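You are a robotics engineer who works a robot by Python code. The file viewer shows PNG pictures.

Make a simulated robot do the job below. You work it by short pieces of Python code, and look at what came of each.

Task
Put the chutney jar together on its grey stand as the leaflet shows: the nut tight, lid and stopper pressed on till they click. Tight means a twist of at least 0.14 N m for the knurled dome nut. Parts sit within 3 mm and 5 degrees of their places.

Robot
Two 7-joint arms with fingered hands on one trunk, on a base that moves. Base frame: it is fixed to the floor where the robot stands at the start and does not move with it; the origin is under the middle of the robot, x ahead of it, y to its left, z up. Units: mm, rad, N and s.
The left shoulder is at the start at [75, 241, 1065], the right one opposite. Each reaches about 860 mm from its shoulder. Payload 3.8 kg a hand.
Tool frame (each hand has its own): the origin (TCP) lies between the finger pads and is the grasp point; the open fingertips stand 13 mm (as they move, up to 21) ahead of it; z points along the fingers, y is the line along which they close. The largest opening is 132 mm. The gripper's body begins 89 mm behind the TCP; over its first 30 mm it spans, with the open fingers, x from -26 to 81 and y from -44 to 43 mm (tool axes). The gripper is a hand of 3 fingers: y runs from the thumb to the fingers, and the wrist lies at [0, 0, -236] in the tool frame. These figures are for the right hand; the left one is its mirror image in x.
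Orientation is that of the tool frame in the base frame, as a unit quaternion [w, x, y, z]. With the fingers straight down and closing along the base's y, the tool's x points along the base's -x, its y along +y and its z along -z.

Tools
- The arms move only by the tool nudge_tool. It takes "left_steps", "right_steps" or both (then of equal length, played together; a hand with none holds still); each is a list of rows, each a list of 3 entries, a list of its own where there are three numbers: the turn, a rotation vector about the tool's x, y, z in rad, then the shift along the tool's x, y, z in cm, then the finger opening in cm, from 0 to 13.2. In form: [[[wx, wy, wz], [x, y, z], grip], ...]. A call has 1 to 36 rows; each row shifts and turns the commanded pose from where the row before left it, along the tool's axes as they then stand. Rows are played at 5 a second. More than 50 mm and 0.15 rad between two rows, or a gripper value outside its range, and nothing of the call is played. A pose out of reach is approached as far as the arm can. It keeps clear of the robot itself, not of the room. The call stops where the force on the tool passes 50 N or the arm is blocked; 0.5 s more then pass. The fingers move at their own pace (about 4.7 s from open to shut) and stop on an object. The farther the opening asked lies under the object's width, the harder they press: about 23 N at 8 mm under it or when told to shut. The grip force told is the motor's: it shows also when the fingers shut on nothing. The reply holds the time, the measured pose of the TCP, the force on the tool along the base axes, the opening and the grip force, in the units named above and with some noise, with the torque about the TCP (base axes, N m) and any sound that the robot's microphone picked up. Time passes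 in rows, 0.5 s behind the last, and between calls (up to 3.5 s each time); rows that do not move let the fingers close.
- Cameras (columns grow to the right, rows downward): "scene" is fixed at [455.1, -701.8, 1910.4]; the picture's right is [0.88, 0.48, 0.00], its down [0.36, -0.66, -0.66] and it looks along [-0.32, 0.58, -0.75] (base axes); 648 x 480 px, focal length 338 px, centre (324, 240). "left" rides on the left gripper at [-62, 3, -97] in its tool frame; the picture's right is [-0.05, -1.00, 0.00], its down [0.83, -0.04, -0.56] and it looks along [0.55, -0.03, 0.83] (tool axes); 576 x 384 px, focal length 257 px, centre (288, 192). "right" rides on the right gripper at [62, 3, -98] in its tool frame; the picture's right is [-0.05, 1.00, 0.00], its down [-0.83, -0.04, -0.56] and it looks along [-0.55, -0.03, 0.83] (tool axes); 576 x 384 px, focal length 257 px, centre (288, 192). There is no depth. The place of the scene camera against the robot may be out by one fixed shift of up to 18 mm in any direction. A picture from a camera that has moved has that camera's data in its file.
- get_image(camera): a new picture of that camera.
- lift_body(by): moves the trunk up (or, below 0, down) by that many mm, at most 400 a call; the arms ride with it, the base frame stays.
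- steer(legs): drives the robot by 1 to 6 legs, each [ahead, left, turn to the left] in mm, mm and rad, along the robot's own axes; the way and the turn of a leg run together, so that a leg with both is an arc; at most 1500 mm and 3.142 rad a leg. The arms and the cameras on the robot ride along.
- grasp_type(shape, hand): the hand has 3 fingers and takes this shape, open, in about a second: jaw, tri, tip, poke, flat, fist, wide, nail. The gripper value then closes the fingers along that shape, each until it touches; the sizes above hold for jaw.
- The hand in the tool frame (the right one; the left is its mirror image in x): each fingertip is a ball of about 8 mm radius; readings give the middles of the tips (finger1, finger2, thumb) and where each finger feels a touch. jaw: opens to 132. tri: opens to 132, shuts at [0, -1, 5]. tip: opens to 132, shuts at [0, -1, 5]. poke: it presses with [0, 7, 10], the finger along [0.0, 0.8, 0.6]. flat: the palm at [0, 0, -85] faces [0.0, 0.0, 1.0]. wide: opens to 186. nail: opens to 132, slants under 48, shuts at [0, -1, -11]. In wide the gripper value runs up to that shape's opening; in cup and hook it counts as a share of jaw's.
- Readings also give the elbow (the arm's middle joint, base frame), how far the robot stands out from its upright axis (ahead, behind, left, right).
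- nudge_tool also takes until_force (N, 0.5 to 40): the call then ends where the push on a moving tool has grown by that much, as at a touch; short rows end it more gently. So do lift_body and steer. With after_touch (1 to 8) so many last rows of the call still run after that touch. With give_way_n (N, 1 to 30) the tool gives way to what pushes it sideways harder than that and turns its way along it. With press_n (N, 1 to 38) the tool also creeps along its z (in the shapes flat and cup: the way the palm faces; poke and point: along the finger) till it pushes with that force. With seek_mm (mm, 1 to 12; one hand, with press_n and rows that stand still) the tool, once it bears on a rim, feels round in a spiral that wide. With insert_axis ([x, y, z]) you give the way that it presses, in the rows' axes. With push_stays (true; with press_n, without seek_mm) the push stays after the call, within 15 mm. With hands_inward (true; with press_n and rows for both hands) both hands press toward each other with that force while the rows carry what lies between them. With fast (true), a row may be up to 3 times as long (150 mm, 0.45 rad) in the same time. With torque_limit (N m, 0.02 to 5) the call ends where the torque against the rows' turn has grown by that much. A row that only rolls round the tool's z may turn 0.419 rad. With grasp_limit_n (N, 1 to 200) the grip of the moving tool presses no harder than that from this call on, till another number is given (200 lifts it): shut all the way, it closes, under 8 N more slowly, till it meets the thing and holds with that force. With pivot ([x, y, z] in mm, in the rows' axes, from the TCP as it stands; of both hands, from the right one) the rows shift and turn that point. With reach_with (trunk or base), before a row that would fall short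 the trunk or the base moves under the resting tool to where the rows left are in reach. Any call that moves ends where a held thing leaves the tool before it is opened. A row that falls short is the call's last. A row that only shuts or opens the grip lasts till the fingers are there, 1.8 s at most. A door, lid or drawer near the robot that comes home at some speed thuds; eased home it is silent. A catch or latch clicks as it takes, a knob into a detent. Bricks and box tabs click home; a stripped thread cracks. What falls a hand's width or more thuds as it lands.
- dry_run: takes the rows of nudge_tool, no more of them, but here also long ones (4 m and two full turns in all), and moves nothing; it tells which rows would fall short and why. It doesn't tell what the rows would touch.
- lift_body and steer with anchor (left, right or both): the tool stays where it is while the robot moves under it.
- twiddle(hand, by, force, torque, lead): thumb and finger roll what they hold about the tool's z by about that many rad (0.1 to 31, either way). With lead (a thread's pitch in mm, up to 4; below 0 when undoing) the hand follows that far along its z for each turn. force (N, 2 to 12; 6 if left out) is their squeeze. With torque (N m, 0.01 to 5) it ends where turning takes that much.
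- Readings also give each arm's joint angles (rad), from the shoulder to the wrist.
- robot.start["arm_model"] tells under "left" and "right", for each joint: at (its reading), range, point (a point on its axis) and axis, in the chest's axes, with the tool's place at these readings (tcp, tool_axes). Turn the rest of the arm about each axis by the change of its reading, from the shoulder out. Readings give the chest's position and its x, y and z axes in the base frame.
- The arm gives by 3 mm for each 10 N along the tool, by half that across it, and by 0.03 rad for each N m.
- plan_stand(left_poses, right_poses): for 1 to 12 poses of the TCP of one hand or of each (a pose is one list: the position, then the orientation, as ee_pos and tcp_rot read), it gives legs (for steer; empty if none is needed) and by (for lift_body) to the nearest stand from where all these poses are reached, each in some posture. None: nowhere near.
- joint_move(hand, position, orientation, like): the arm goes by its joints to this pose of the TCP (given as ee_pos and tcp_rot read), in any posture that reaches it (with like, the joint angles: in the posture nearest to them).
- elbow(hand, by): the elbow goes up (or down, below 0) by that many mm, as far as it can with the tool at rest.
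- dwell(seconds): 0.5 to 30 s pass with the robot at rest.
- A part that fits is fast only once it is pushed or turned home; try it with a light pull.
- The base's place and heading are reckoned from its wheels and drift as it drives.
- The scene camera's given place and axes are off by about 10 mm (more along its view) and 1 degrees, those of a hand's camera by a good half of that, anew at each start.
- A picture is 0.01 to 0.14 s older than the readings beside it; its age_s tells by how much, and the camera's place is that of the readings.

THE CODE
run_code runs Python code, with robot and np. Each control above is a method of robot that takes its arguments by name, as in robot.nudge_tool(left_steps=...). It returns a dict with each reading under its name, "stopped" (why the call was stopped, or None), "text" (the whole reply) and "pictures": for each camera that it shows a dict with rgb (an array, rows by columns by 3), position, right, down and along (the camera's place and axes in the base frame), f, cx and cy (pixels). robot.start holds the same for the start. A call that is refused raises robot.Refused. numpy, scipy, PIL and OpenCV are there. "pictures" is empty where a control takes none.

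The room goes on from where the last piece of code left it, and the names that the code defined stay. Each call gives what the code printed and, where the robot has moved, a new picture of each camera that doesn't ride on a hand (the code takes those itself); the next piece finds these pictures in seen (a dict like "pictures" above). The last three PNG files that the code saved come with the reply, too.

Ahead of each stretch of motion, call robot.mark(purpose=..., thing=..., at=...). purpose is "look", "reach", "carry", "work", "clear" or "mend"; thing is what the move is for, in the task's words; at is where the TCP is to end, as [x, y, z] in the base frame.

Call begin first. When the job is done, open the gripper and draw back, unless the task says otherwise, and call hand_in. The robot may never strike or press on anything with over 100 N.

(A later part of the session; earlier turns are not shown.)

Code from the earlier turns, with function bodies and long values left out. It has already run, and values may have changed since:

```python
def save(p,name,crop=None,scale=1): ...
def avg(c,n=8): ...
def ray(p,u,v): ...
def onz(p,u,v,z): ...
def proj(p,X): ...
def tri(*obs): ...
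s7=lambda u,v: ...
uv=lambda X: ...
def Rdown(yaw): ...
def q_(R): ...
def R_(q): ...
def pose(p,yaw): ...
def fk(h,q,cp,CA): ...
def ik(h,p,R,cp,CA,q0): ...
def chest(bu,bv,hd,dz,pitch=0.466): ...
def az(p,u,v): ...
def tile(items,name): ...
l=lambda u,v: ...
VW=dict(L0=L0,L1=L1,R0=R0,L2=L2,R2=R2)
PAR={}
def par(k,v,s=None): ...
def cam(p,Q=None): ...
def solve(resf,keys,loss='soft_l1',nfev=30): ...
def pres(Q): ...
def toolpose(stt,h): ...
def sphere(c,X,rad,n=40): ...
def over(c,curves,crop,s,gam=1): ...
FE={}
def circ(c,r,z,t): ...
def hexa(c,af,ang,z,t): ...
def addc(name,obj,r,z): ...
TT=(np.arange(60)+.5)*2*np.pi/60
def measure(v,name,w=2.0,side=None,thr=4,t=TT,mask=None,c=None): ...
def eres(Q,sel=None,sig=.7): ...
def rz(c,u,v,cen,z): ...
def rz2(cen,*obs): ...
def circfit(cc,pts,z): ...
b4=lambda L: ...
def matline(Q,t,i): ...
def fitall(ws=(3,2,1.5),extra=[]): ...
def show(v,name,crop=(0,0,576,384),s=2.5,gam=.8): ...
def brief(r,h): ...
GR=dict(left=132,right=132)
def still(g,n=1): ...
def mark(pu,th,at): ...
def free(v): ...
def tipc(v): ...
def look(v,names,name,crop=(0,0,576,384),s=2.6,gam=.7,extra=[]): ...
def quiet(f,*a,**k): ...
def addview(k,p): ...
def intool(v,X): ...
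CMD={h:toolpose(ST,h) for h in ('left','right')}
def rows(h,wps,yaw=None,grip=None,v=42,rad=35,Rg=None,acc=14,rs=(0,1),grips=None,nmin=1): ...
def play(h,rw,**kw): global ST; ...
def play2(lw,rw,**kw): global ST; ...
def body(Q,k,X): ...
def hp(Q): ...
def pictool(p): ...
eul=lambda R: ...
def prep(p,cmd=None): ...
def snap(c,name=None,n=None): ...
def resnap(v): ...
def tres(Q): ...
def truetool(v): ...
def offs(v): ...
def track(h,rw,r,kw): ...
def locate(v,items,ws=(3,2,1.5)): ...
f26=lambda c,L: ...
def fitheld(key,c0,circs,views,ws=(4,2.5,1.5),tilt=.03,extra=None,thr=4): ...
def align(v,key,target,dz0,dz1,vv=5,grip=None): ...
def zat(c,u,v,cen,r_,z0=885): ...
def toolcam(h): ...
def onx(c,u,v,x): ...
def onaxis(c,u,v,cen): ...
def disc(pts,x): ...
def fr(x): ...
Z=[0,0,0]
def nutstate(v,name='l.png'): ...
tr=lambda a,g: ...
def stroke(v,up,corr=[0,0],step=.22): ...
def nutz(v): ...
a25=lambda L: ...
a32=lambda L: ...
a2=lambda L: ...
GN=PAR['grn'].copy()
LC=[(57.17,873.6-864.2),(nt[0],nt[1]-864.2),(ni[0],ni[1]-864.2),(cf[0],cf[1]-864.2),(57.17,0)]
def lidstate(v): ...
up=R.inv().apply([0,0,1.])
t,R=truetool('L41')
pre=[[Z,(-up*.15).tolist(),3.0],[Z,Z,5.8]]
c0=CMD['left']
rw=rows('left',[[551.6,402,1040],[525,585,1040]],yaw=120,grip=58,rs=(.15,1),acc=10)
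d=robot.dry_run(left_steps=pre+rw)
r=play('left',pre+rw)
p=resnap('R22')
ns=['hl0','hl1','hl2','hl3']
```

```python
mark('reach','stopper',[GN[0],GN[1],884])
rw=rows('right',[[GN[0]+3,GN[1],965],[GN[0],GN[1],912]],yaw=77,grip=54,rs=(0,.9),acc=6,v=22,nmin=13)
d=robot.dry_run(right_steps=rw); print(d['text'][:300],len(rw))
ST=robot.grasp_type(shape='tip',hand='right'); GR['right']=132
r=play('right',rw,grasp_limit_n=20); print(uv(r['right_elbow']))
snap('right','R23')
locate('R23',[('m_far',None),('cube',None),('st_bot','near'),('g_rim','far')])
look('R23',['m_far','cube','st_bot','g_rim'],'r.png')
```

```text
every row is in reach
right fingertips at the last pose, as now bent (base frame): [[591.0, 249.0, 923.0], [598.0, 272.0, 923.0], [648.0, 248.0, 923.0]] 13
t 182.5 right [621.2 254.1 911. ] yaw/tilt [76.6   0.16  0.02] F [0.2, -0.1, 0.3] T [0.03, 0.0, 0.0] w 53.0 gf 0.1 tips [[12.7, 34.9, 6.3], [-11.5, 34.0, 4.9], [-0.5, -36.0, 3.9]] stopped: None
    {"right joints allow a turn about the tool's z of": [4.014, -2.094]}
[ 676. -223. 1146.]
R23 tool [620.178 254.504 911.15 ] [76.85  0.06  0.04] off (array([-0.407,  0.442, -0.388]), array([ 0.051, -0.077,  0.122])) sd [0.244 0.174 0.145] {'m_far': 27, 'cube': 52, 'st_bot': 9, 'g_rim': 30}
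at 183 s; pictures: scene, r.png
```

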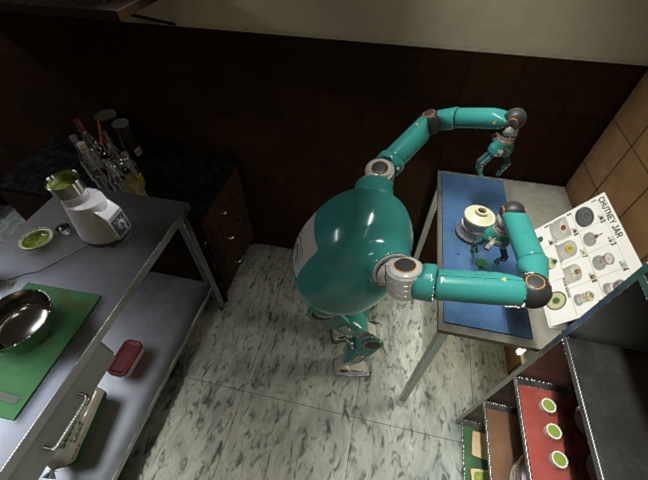

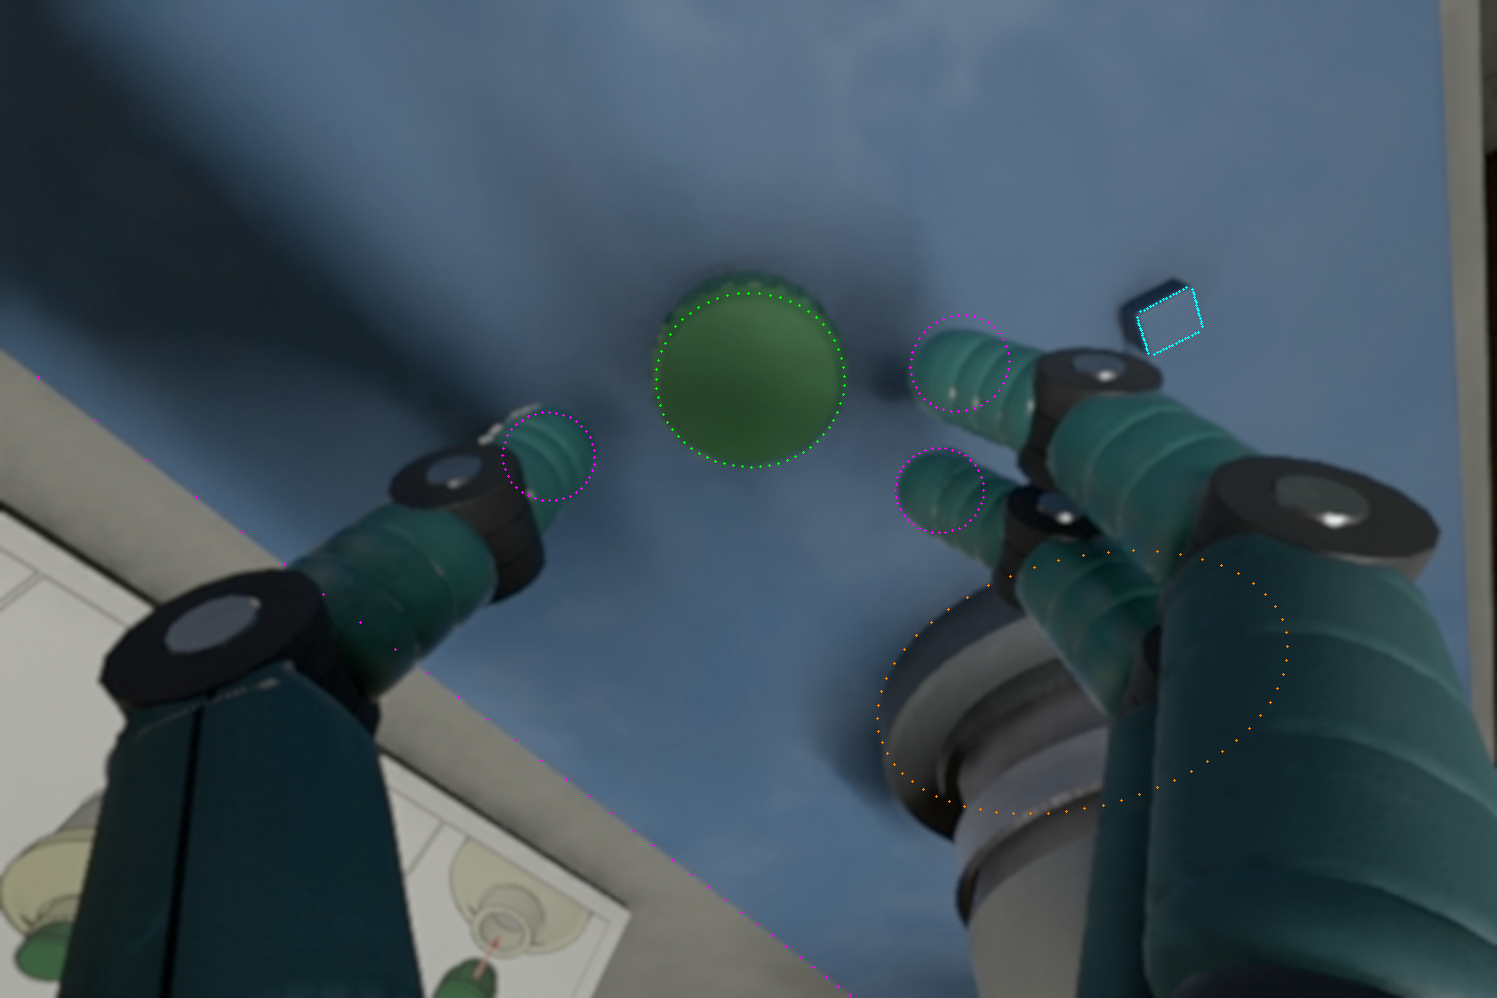

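```python
CMD['right']=truetool('R23')
rw=rows('right',[[GN[0]+.8,GN[1]-.2,883.6]],yaw=77,grip=50,acc=6,v=12)+still(28,3)
r=play('right',rw,grasp_limit_n=18)
snap('right','R24')
locate('R24',[('m_far',None),('cube',None),('st_bot','near')])
look('R24',['m_far','cube','st_bot','g_rim'],'r.png')
```

```text
t 185.3 right [620.5 252.6 883.3] yaw/tilt [76.76  0.16  0.02] F [1.1, -0.7, -0.5] T [-0.01, 0.0, 0.01] w 33.6 gf 16.2 tips [[12.0, 23.8, 5.4], [-12.6, 23.5, 5.6], [0.5, -23.7, 2.9]] stopped: None
    {'left_mean force': [-0.14, 0.06, 0.02], 'right_mean force': [0.01, 0.23, 0.05], 'right_touch': [[8.2, 18.7, 5.3], [-9.9, 18.8, 5.0], [0.0, -18.0, 4.5]], "right joints allow a turn about the tool's z of": [4.014, -2.094]}
R24 tool [621.135 254.01  883.422] [76.88  0.06  0.09] off (array([ 0.568,  0.483, -0.067]), array([ 0.078, -0.068,  0.074])) sd [0.38  0.201 0.193] {'m_far': 17, 'cube': 45, 'st_bot': 8}
at 185 s; pictures: scene, r.png
```

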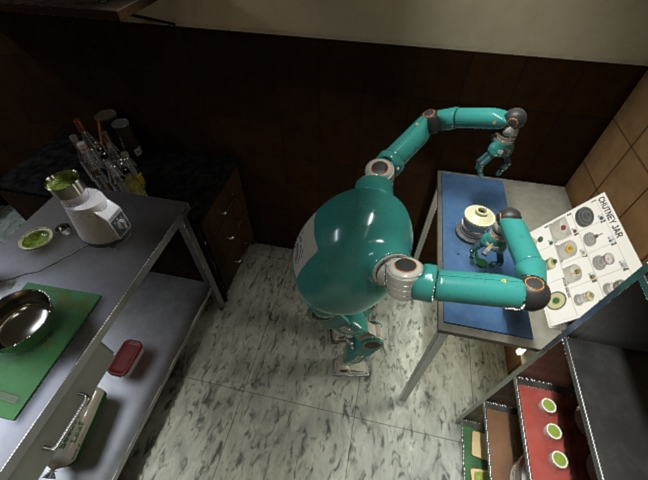

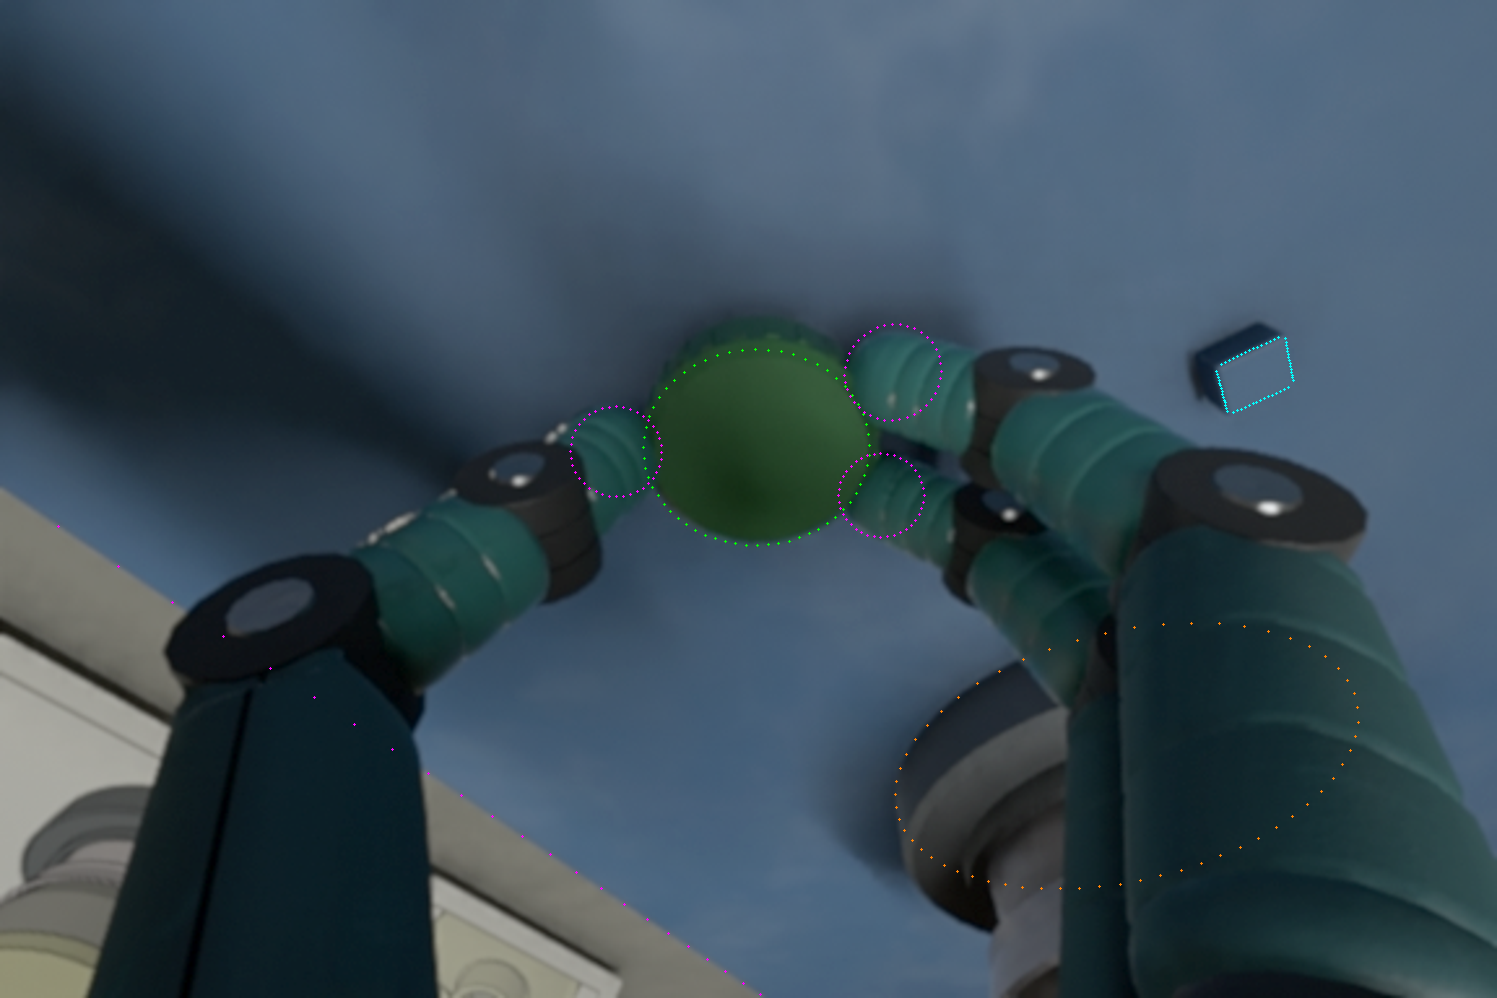

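```python
mark('carry','stopper',[551.6,400.9,1011])
CMD['right']=truetool('R24')
rw=rows('right',[[619,258,1000],[575,352,1046],[551.6,400.9,1040],[551.6,400.9,1026]],yaw=77,grip=25,acc=8,v=34,rad=50)
d=robot.dry_run(right_steps=rw); print(d['text'][:300],len(rw))
r=play('right',rw); print(uv(r['right_elbow']))
snap('right','R25'); snap('left','L43')
ns=['hl0','hl1','hl2','hl3']
look('L43',ns+['m_far','st_bot','st_rim'],'l.png',crop=(130,170,330,384),s=5)
look('R25',ns+['m_far','cube','st_bot'],'r.png')
```

```text
every row is in reach
right fingertips at the last pose, as now bent (base frame): [[526.0, 395.0, 1022.0], [532.0, 418.0, 1021.0], [576.0, 395.0, 1023.0]] 13
t 188.4 right [ 552.   402.  1027.2] yaw/tilt [76.76  0.16  0.02] F [-0.2, 0.1, 0.4] T [0.0, 0.0, 0.01] w 32.8 gf 17.8 tips [[12.0, 23.8, 5.4], [-12.6, 23.5, 5.6], [0.0, -24.1, 4.0]] stopped: None
    {'right_touch': [[9.2, 18.7, 5.5], [-10.3, 19.7, 4.5], [0.2, -17.9, 3.9]], "right joints allow a turn about the tool's z of": [4.363, -1.92]}
[ 618.  -56. 1203.]
at 188 s; pictures: scene, l.png, r.png
```

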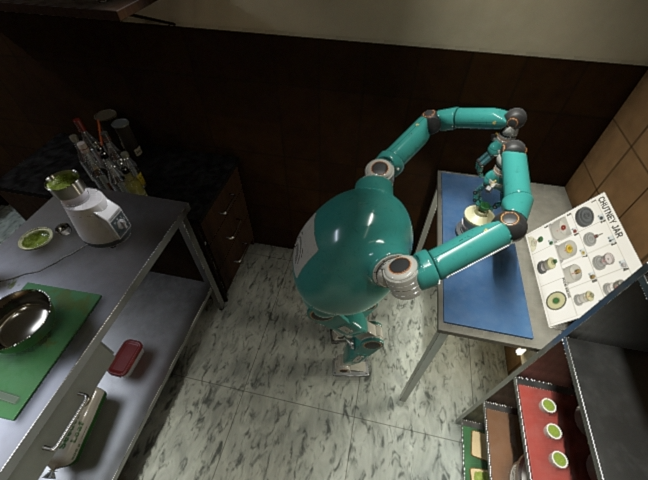

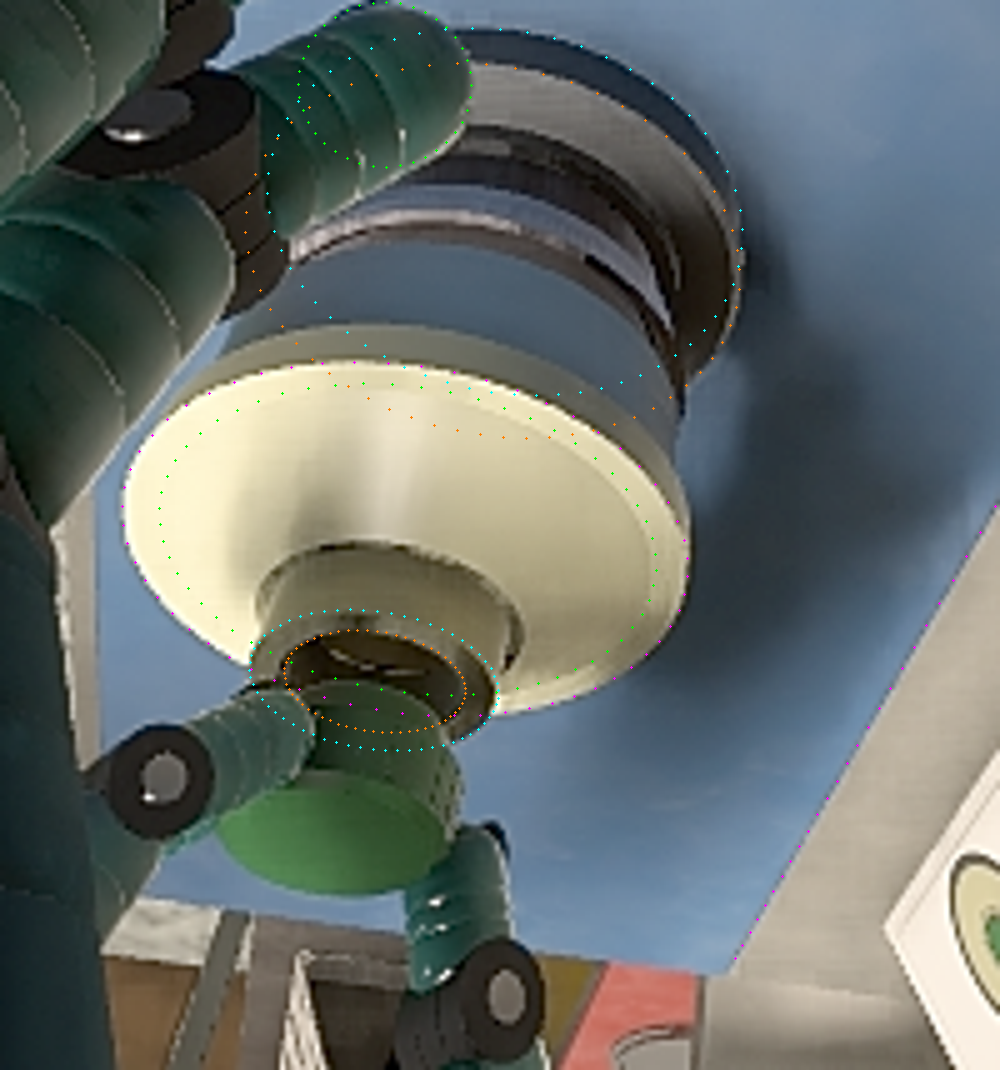

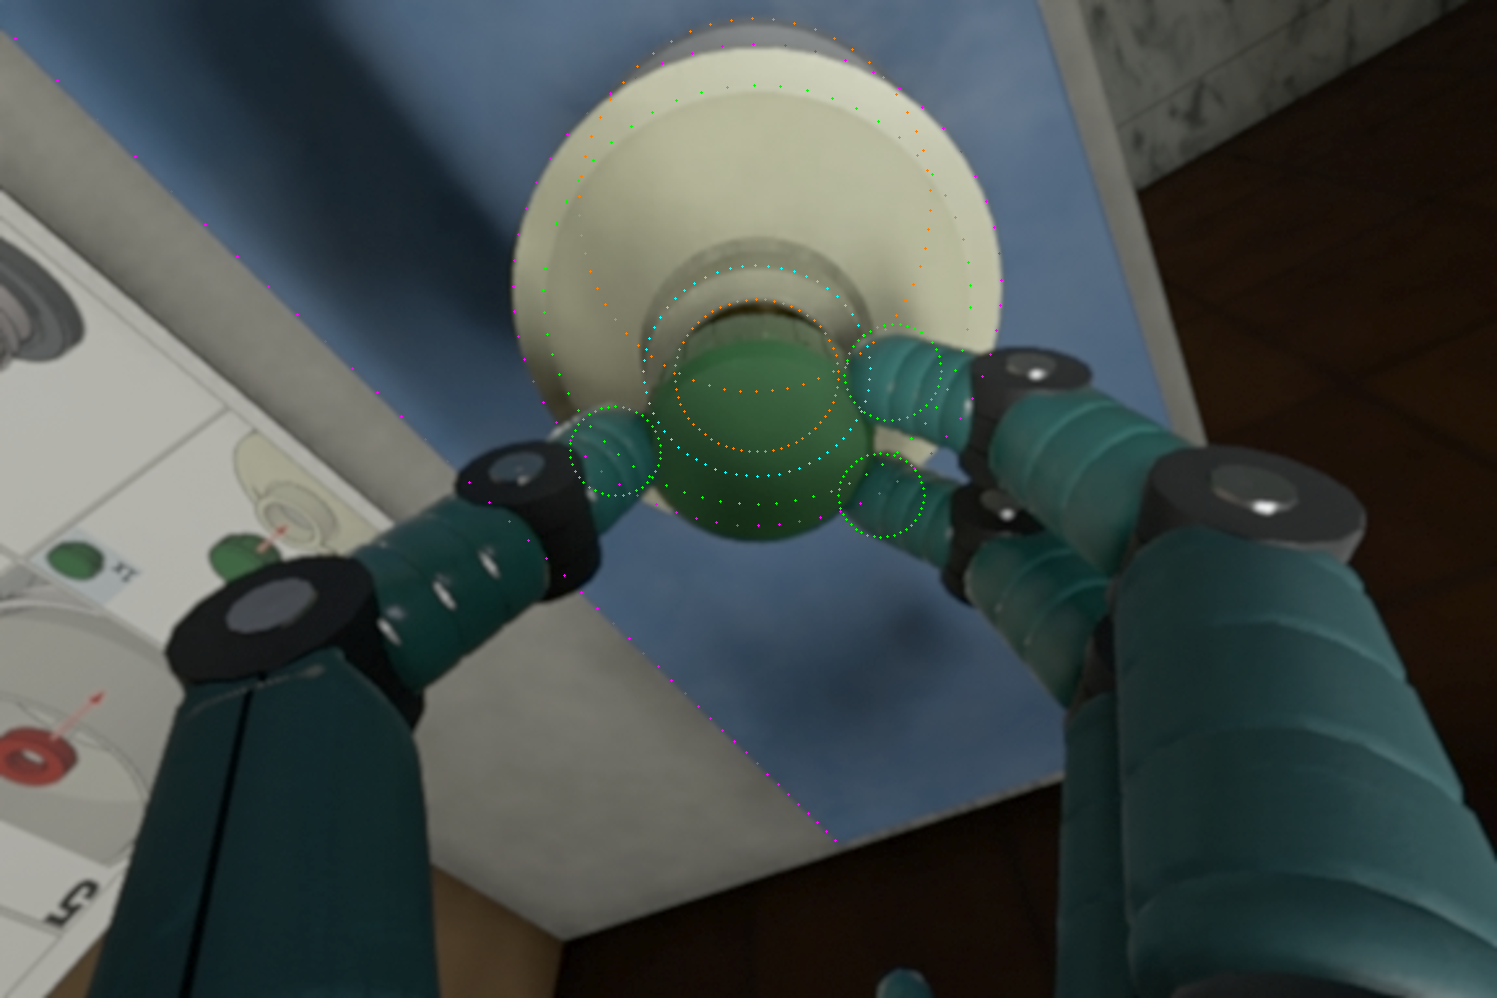

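```python
PAR['hl']=np.array([551.1,401.,961.3,0,0,0])
locate('R25',[('m_far',None),('hl0',None),('hl3',None),('hl1','near')],ws=(4,3,2,1.5))
locate('L43',[('m_far',None),('hl0',None),('hl1','near'),('st_bot','near')],ws=(3,2,1.5))
t,R=truetool('R25')
GC=[(19.2,FE['g_rim'](PAR,TT)[0,2]-864.2),(15.5,0),(20.2,6.8),(20.2,17.3)]
print(GC)
ns=fitheld('hg',t+R.apply([0,.8,19.2]),GC,[('R25',0,'far'),('L43',0,'far')],ws=(4,3,2,1.5),tilt=.015)
print(intool('R25',PAR['hg'][:3]))
look('L43',ns+['hl1','hl2'],'l.png',crop=(160,270,250,360),s=11)
look('R25',ns+['hl1','hl2'],'r.png',crop=(220,80,360,220),s=7)
```

```text
R25 tool [ 552.759  401.174 1026.89 ] [76.76  0.34 -0.14] off (array([ 0.243, -0.392,  0.073]), array([-0.123,  0.203, -0.067])) sd [0.262 0.238 0.175] {'m_far': 37, 'hl0': 38, 'hl3': 32, 'hl1': 15}
L43 tool [ 525.914  585.761 1039.299] [120.12   0.29  -0.41] off (array([ 0.277, -0.104, -0.742]), array([-0.07 ,  0.162,  0.043])) sd [0.376 0.314 0.379] {'m_far': 50, 'hl0': 55, 'hl1': 24, 'st_bot': 13}
[(19.2, np.float64(18.970752401623827)), (15.5, 0), (20.2, 6.8), (20.2, 17.3)]
hg [ 551.726  401.089 1007.332] [-0.477 -0.033] sd [0.154 0.118 0.14 ] {'R25hg0': (20, 0.15), 'L43hg0': (24, 0.13)}
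[ 0.245  0.885 19.564]
at 188 s; pictures: l.png, r.png
```

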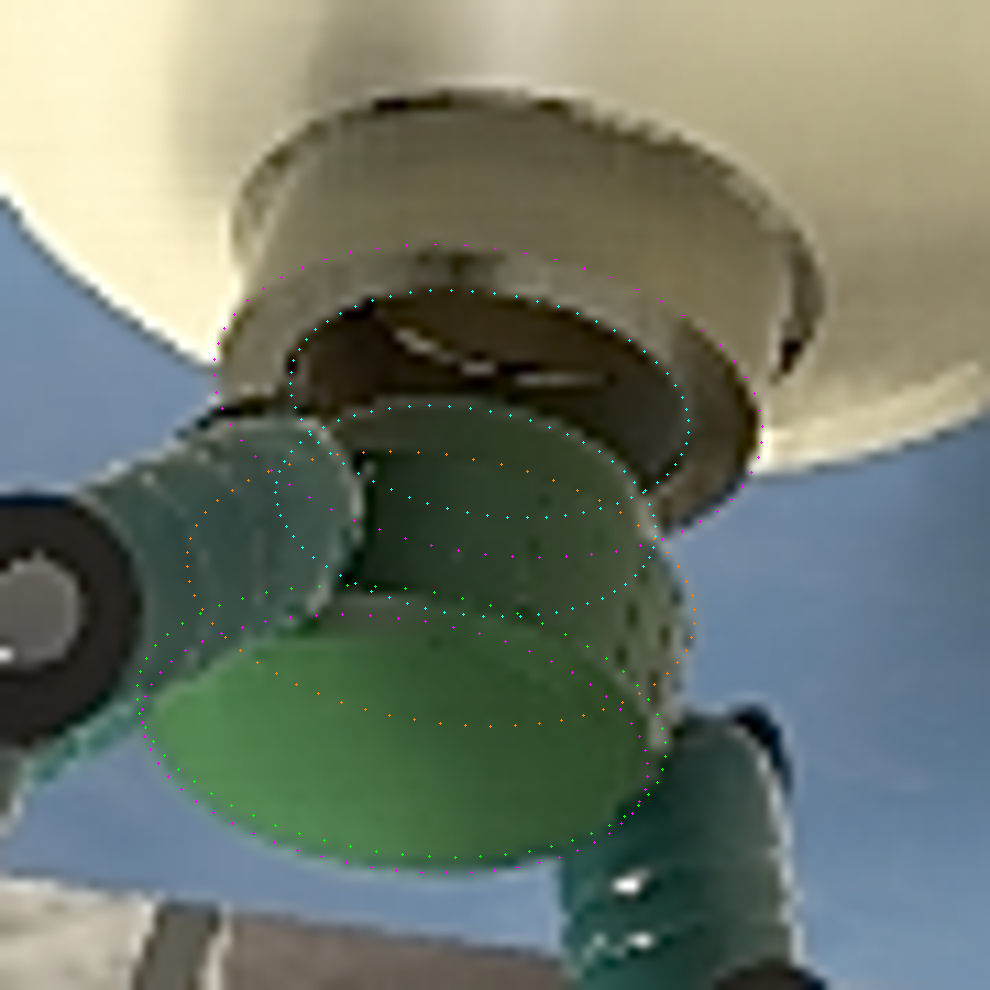

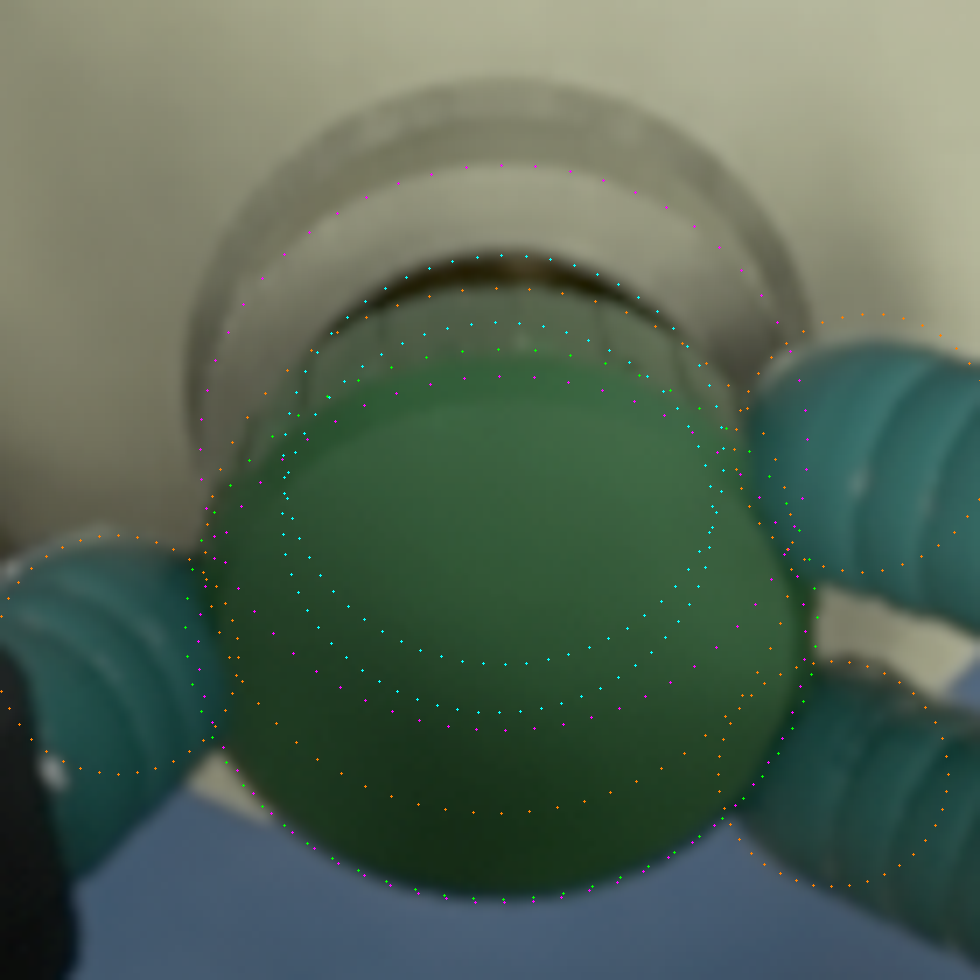

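```python
PAR['hg'][3:]*=.5
rw=align('R25','hg',[551.1,401.0],3,18,vv=3)
r=play('right',rw,until_force=3)
def gstate(a,b):
    snap('right',a); snap('left',b)
    locate(a,[('m_far',None),('hl0',None),('hl3',None)],ws=(4,3,2,1.5))
    locate(b,[('m_far',None),('hl0',None),('st_bot','near')],ws=(3,2,1.5))
    t,R=truetool(a)
    ns=fitheld('hg',t+R.apply([0,.8,19.2]),GC,[(a,0,'far'),(b,0,'far')],ws=(4,3,2,1.5),tilt=.015)
    print(intool(a,PAR['hg'][:3]))
    look(b,ns[:1]+['hl1'],'l.png',crop=(160,270,250,360),s=11)
    look(a,ns[:1]+['hl1'],'r.png',crop=(220,80,360,220),s=7)
gstate('R26','L44')
```

```text
shift [-0.62  -0.171  0.   ]
t 190.6 right [ 552.1  400.6 1011. ] yaw/tilt [76.76  0.32  0.04] F [0.4, -0.6, 1.6] T [-0.01, 0.03, 0.01] w 32.5 gf 18.7 tips [[12.0, 23.8, 5.4], [-12.6, 23.5, 5.6], [0.0, -24.1, 4.0]] stopped: stopped in row 7 (right hand): the force on the tool changed by as much as was asked; the commanded pose now lies on the row's line, as far along as the tool got
    {'right_touch': [[9.7, 19.0, 4.8], [-9.8, 18.4, 5.0], [0.0, -17.6, 4.3]], "right joints allow a turn about the tool's z of": [4.363, -1.92], 'heard': 'snap', 'stopped in row 7 (right hand)': "the force on the tool changed by as much as was asked; the commanded pose now lies on the row's line, as far along as the tool got"}
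R26 tool [ 552.283  400.818 1011.171] [76.76  0.45 -0.02] off (array([ 0.22 ,  0.067, -0.037]), array([-0.014,  0.167,  0.007])) sd [0.239 0.256 0.129] {'m_far': 36, 'hl0': 45, 'hl3': 39}
L44 tool [ 525.792  585.793 1039.568] [120.15   0.34  -0.38] off (array([ 0.193, -0.136, -0.406]), array([-0.09 ,  0.194,  0.072])) sd [0.401 0.333 0.392] {'m_far': 50, 'hl0': 55, 'st_bot': 13}
hg [551.283 400.655 991.668] [-0.343  0.507] sd [0.161 0.12  0.144] {'R26hg0': (22, 0.18), 'L44hg0': (22, 0.11)}
[ 0.348  0.789 19.51 ]
at 191 s; pictures: scene, l.png, r.png
```

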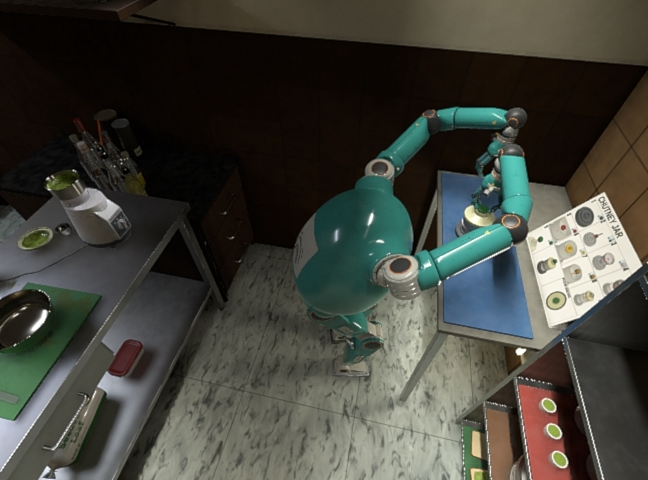

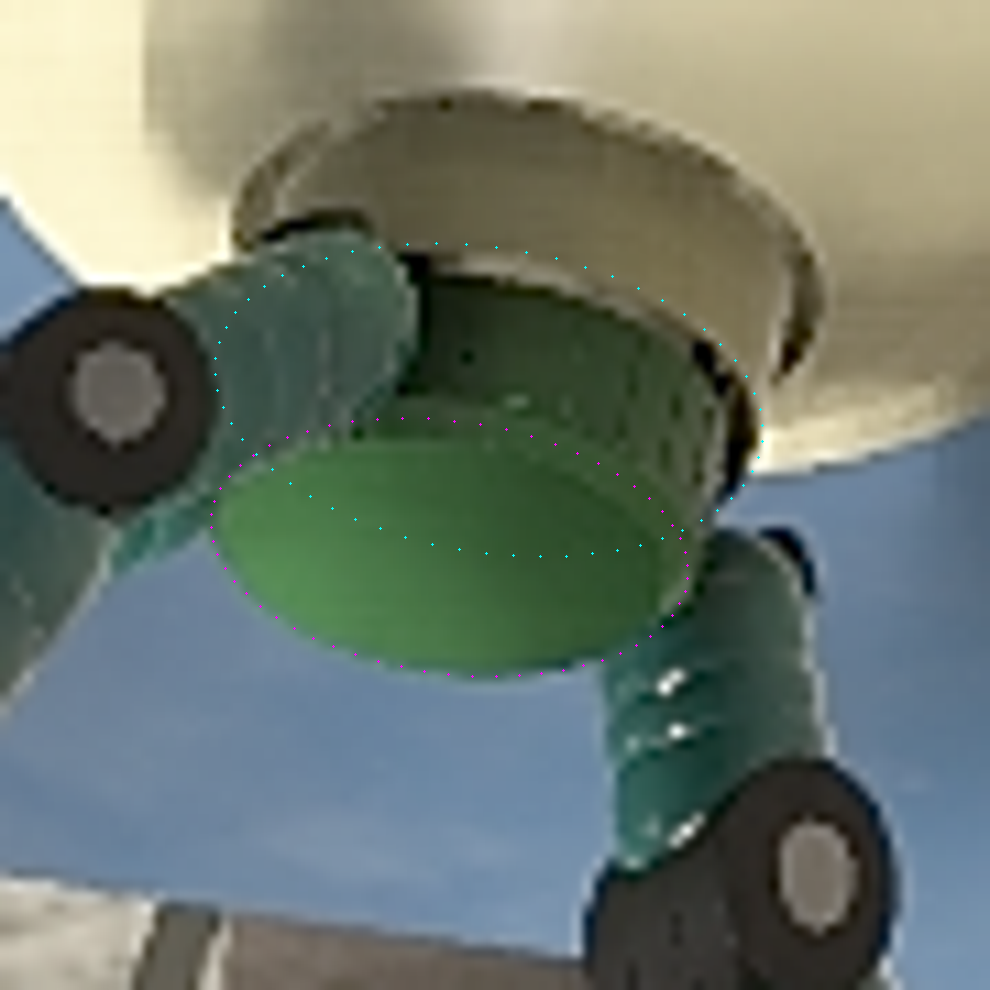

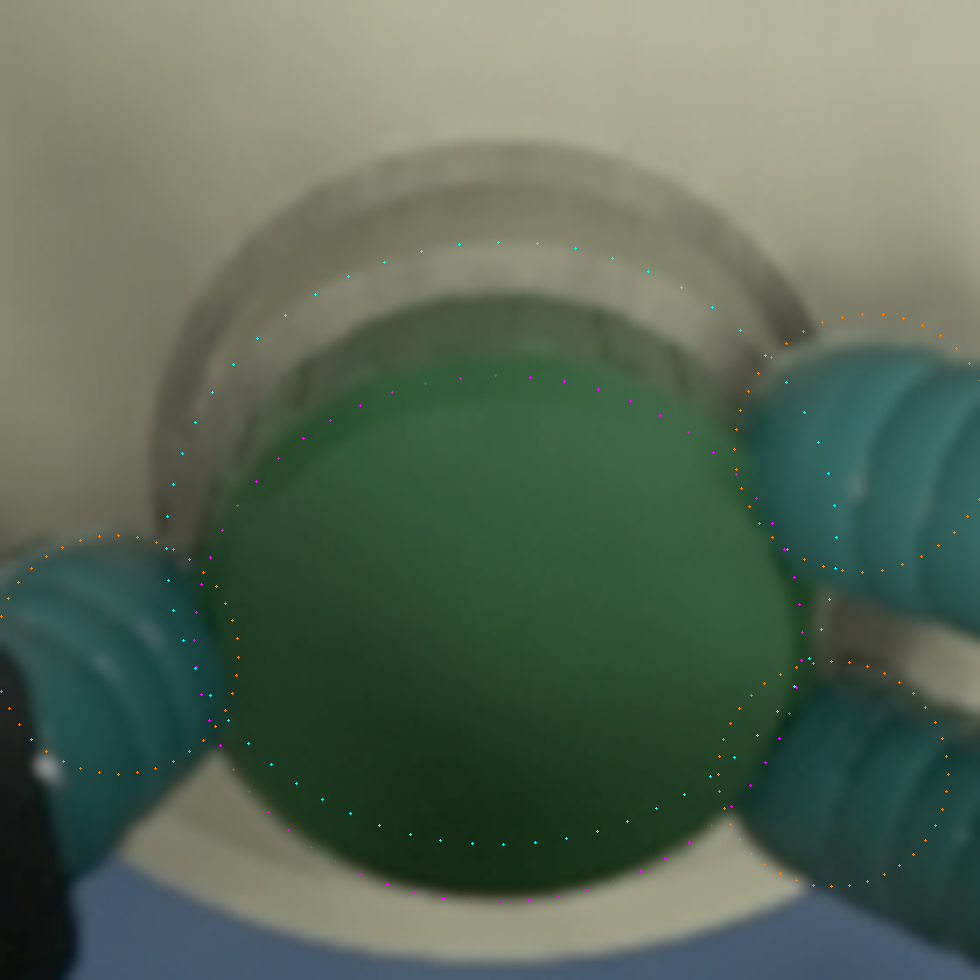

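```python
mark('work','stopper',[552.1,400.8,1010.6])
upr=CMD['right'][1].inv().apply([0,0,1.])
r=play('right',[[Z,(-upr*.25).tolist(),2.5]]*2+still(25,2)); print(r['right_mean force'])
gstate('R27','L45')
r=play('right',[[Z,(upr*.25).tolist(),2.5]]*3+still(25,3)); print(r['right_mean force'])
gstate('R28','L46')
```

```text
t 191.4 right [ 551.3  401.  1010. ] yaw/tilt [76.68  0.16  0.02] F [0.4, -0.5, 9.7] T [-0.02, 0.08, 0.02] w 32.8 gf 18.1 tips [[12.0, 23.8, 5.4], [-12.6, 23.5, 5.6], [0.0, -24.1, 4.0]] stopped: None
    {'left_mean force': [0.0, 0.07, 0.25], 'right_mean force': [0.94, -0.22, 10.16], 'right_touch': [[9.2, 19.5, 4.7], [-10.2, 18.4, 5.4], [0.3, -17.7, 4.8]], "right joints allow a turn about the tool's z of": [4.363, -1.92]}
[0.94, -0.22, 10.16]
R27 tool [ 552.117  400.881 1010.385] [76.69  0.38  0.1 ] off (array([0.554, 0.606, 1.384]), array([ 0.053,  0.142, -0.041])) sd [0.234 0.26  0.129] {'m_far': 35, 'hl0': 45, 'hl3': 39}
L45 tool [ 525.63   585.546 1039.796] [120.15   0.37  -0.38] off (array([ 0.16 , -0.129, -0.206]), array([-0.098,  0.223,  0.072])) sd [0.404 0.335 0.389] {'m_far': 50, 'hl0': 54, 'st_bot': 13}
hg [551.206 400.598 991.619] [-0.673  0.313] sd [0.154 0.117 0.141] {'R27hg0': (21, 0.13), 'L45hg0': (26, 0.11)}
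[ 0.489  0.694 18.771]
t 192.7 right [ 551.6  400.6 1011.2] yaw/tilt [76.77  0.25 -0.05] F [0.2, -0.2, -4.1] T [-0.02, 0.02, 0.02] w 32.5 gf 17.7 tips [[12.0, 23.8, 5.4], [-12.6, 23.5, 5.6], [0.0, -24.1, 4.0]] stopped: None
    {'left_mean force': [-0.16, 0.11, -0.21], 'right_mean force': [-0.08, -0.03, -2.43], 'right_touch': [[8.5, 19.4, 4.5], [-9.6, 19.2, 4.8], [-0.4, -17.8, 3.6]], "right joints allow a turn about the tool's z of": [4.363, -1.92]}
[-0.08, -0.03, -2.43]
R28 tool [ 551.892  400.908 1011.562] [76.77  0.26 -0.04] off (array([ 0.258,  0.336, -0.73 ]), array([0.01 , 0.001, 0.013])) sd [0.218 0.244 0.13 ] {'m_far': 36, 'hl0': 45, 'hl3': 39}
L46 tool [ 525.798  586.077 1039.3  ] [120.12   0.23  -0.4 ] off (array([ 0.518, -0.29 , -0.688]), array([-0.061,  0.119,  0.031])) sd [0.395 0.331 0.407] {'m_far': 51, 'hl0': 53, 'st_bot': 14}
hg [551.107 400.6   991.833] [-0.447  0.145] sd [0.162 0.12  0.148] {'R28hg0': (22, 0.1), 'L46hg0': (20, 0.1)}
[ 0.446  0.608 19.733]
at 193 s; pictures: scene, l.png, r.png
```

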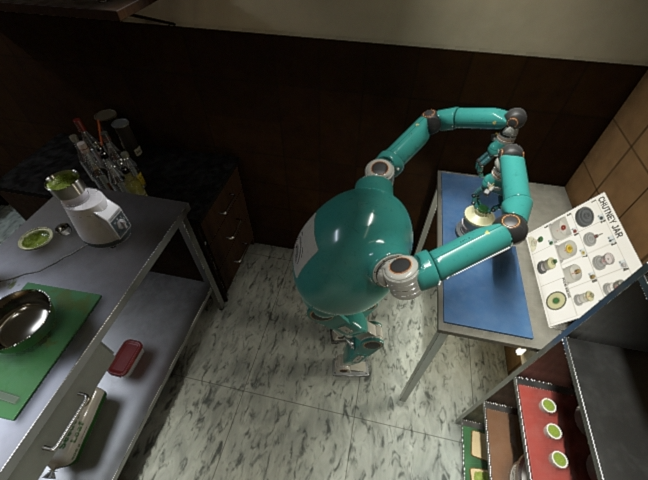

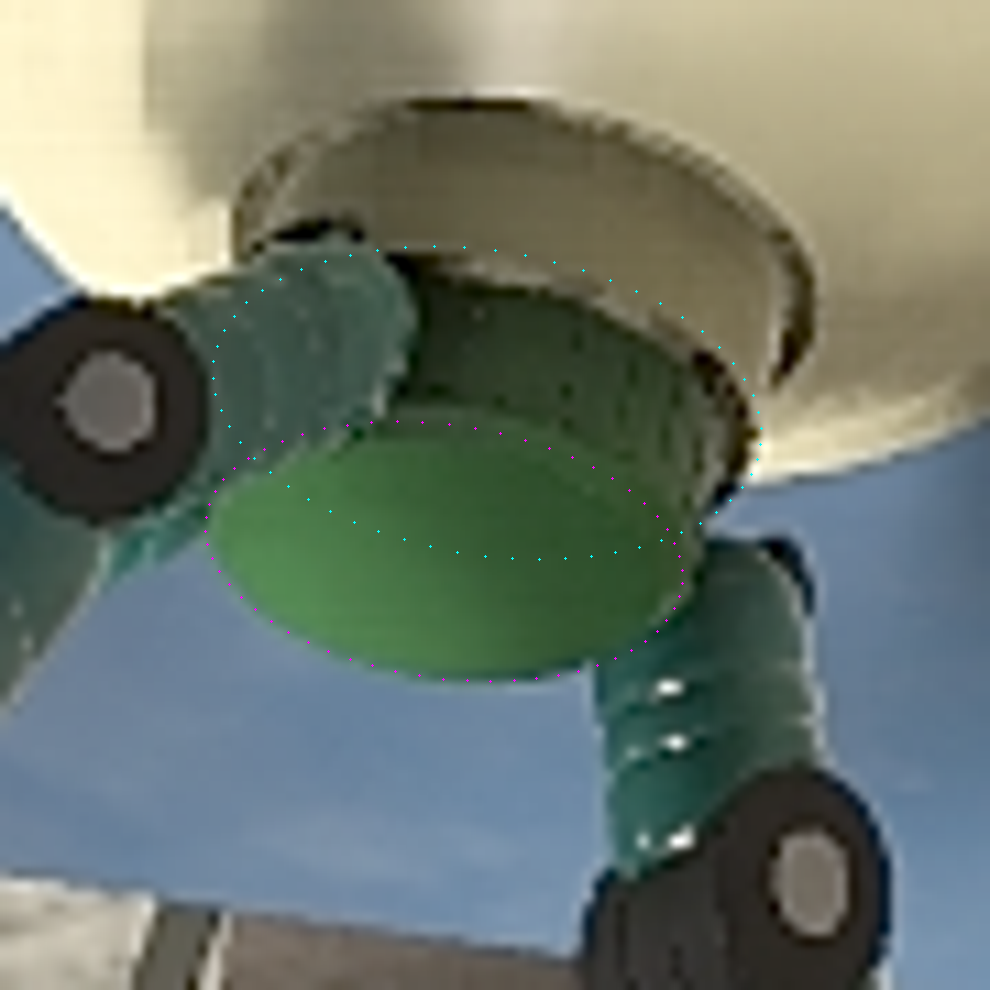

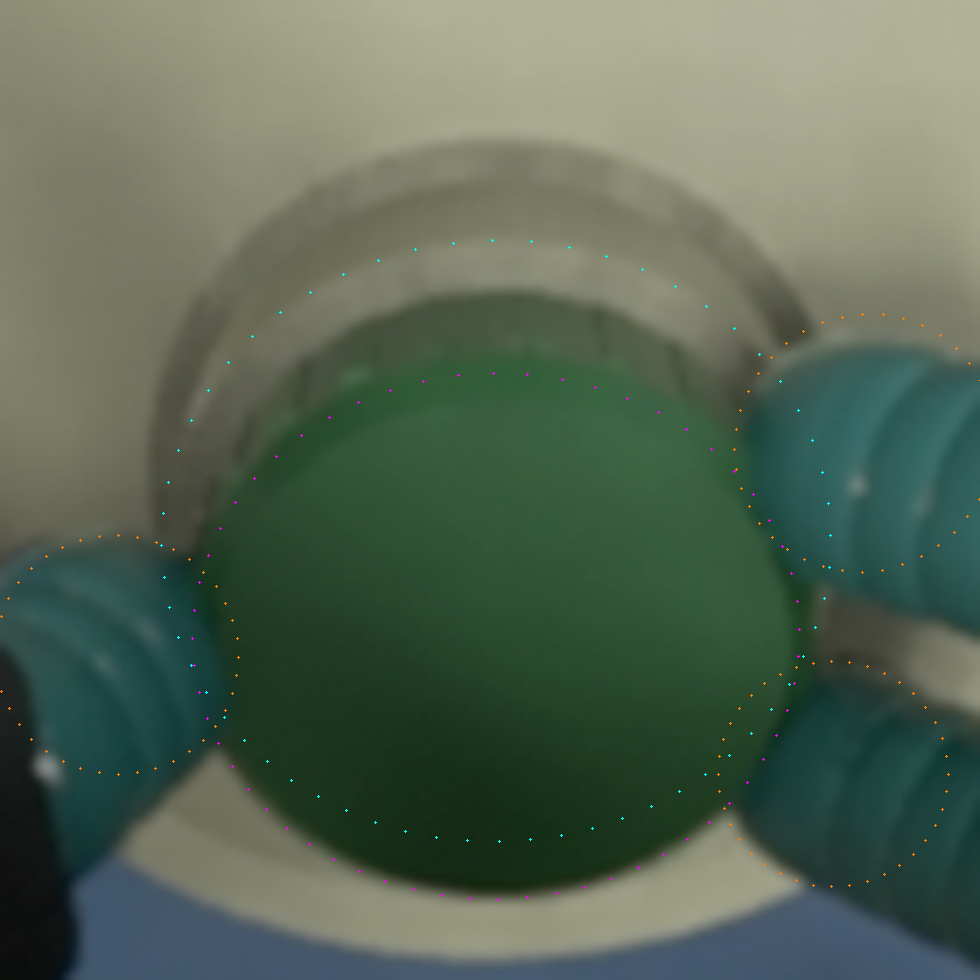

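```python
mark('clear','stopper',[565,225,1060])
t,R=truetool('R28'); CMD['right']=(t+[0,0,1.],R)
pre=[[Z,(-upr*.2).tolist(),2.5],[Z,Z,5.2]]
c0=CMD['right']; CMD['right']=(c0[0]-[0,0,2],c0[1])
rw=rows('right',[[552,400.8,1058],[565,225,1060]],grip=80,acc=10)
CMD['right']=c0
d=robot.dry_run(right_steps=pre+rw); print(d['text'][:300])
r=play('right',pre+rw); print(uv(r['right_elbow']))
snap('right','R29'); snap('left','L47')
locate('R29',[('m_far',None),('cube',None),('st_bot','near')],ws=(4,3,2,1.5))
locate('L47',[('m_far',None),('st_bot','near'),('st_rim','near')],ws=(3,2,1.5))
nl=fitheld('hl',[551.1,401,961.3],LC,[('L47',0,None),('R29',0,None)],ws=(3,2,1.5))
ng=fitheld('hg',[551.1,400.8,991.6],GC,[('L47',0,'far'),('R29',0,'far')],ws=(3,2,1.5),tilt=.015)
look('L47',['st_bot','hl0','hg0'],'l.png',crop=(130,160,330,360),s=5)
look('R29',['st_bot','hl0','hg0','cube'],'r.png')
```

```text
every row is in reach
right fingertips at the last pose, as now bent (base frame): [[539.0, 219.0, 1055.0], [545.0, 242.0, 1055.0], [589.0, 219.0, 1055.0]]
t 196.3 right [ 564.5  224.5 1058.9] yaw/tilt [76.76  0.09 -0.07] F [-0.1, -0.5, 0.2] T [0.02, 0.0, -0.02] w 78.4 gf 0.0 tips [[11.8, 47.8, 4.3], [-12.3, 47.9, 5.2], [-0.5, -48.6, 4.5]] stopped: None
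    {"right joints allow a turn about the tool's z of": [4.189, -2.269]}
[ 653. -222. 1220.]
R29 tool [ 564.935  225.046 1059.295] [76.72  0.23 -0.01] off (array([ 0.045,  0.191, -0.294]), array([ 0.024,  0.057, -0.067])) sd [0.467 0.426 0.371] {'m_far': 50, 'cube': 55, 'st_bot': 20}
L47 tool [ 525.056  585.91  1039.562] [120.13   0.2   -0.41] off (array([-0.123, -0.45 , -0.262]), array([-0.03 ,  0.066,  0.01 ])) sd [0.511 0.445 0.666] {'m_far': 50, 'st_bot': 13, 'st_rim': 11}
hl [551.066 400.986 961.154] [0.157 0.211] sd [0.029 0.028 0.05 ] {'R25hl0': (38, 0.45), 'R25hl3': (32, 0.59), 'R25hl1': (15, 0.12), 'L43hl0': (55, 0.21), 'L43hl1': (24, 0.37), 'R26hl0': (45, 0.44), 'R26hl3': (39, 0.59), 'L44hl0': (55, 0.15), 'R27hl0': (45, 0.43), 'R27hl3': (39, 0.55), 'L45hl0': (54, 0.14), 'R28hl0': (45, 0.44), 'R28hl3': (39, 0.57), 'L46hl0': (53, 0.15), 'L47hl0': (56, 0.41), 'R29hl0': (52, 0.4)}
hg [550.897 400.427 991.785] [-0.137 -0.015] sd [0.194 0.242 0.109] {'L47hg0': (26, 0.21), 'R29hg0': (26, 0.15)}
at 196 s; pictures: scene, l.png, r.png
```

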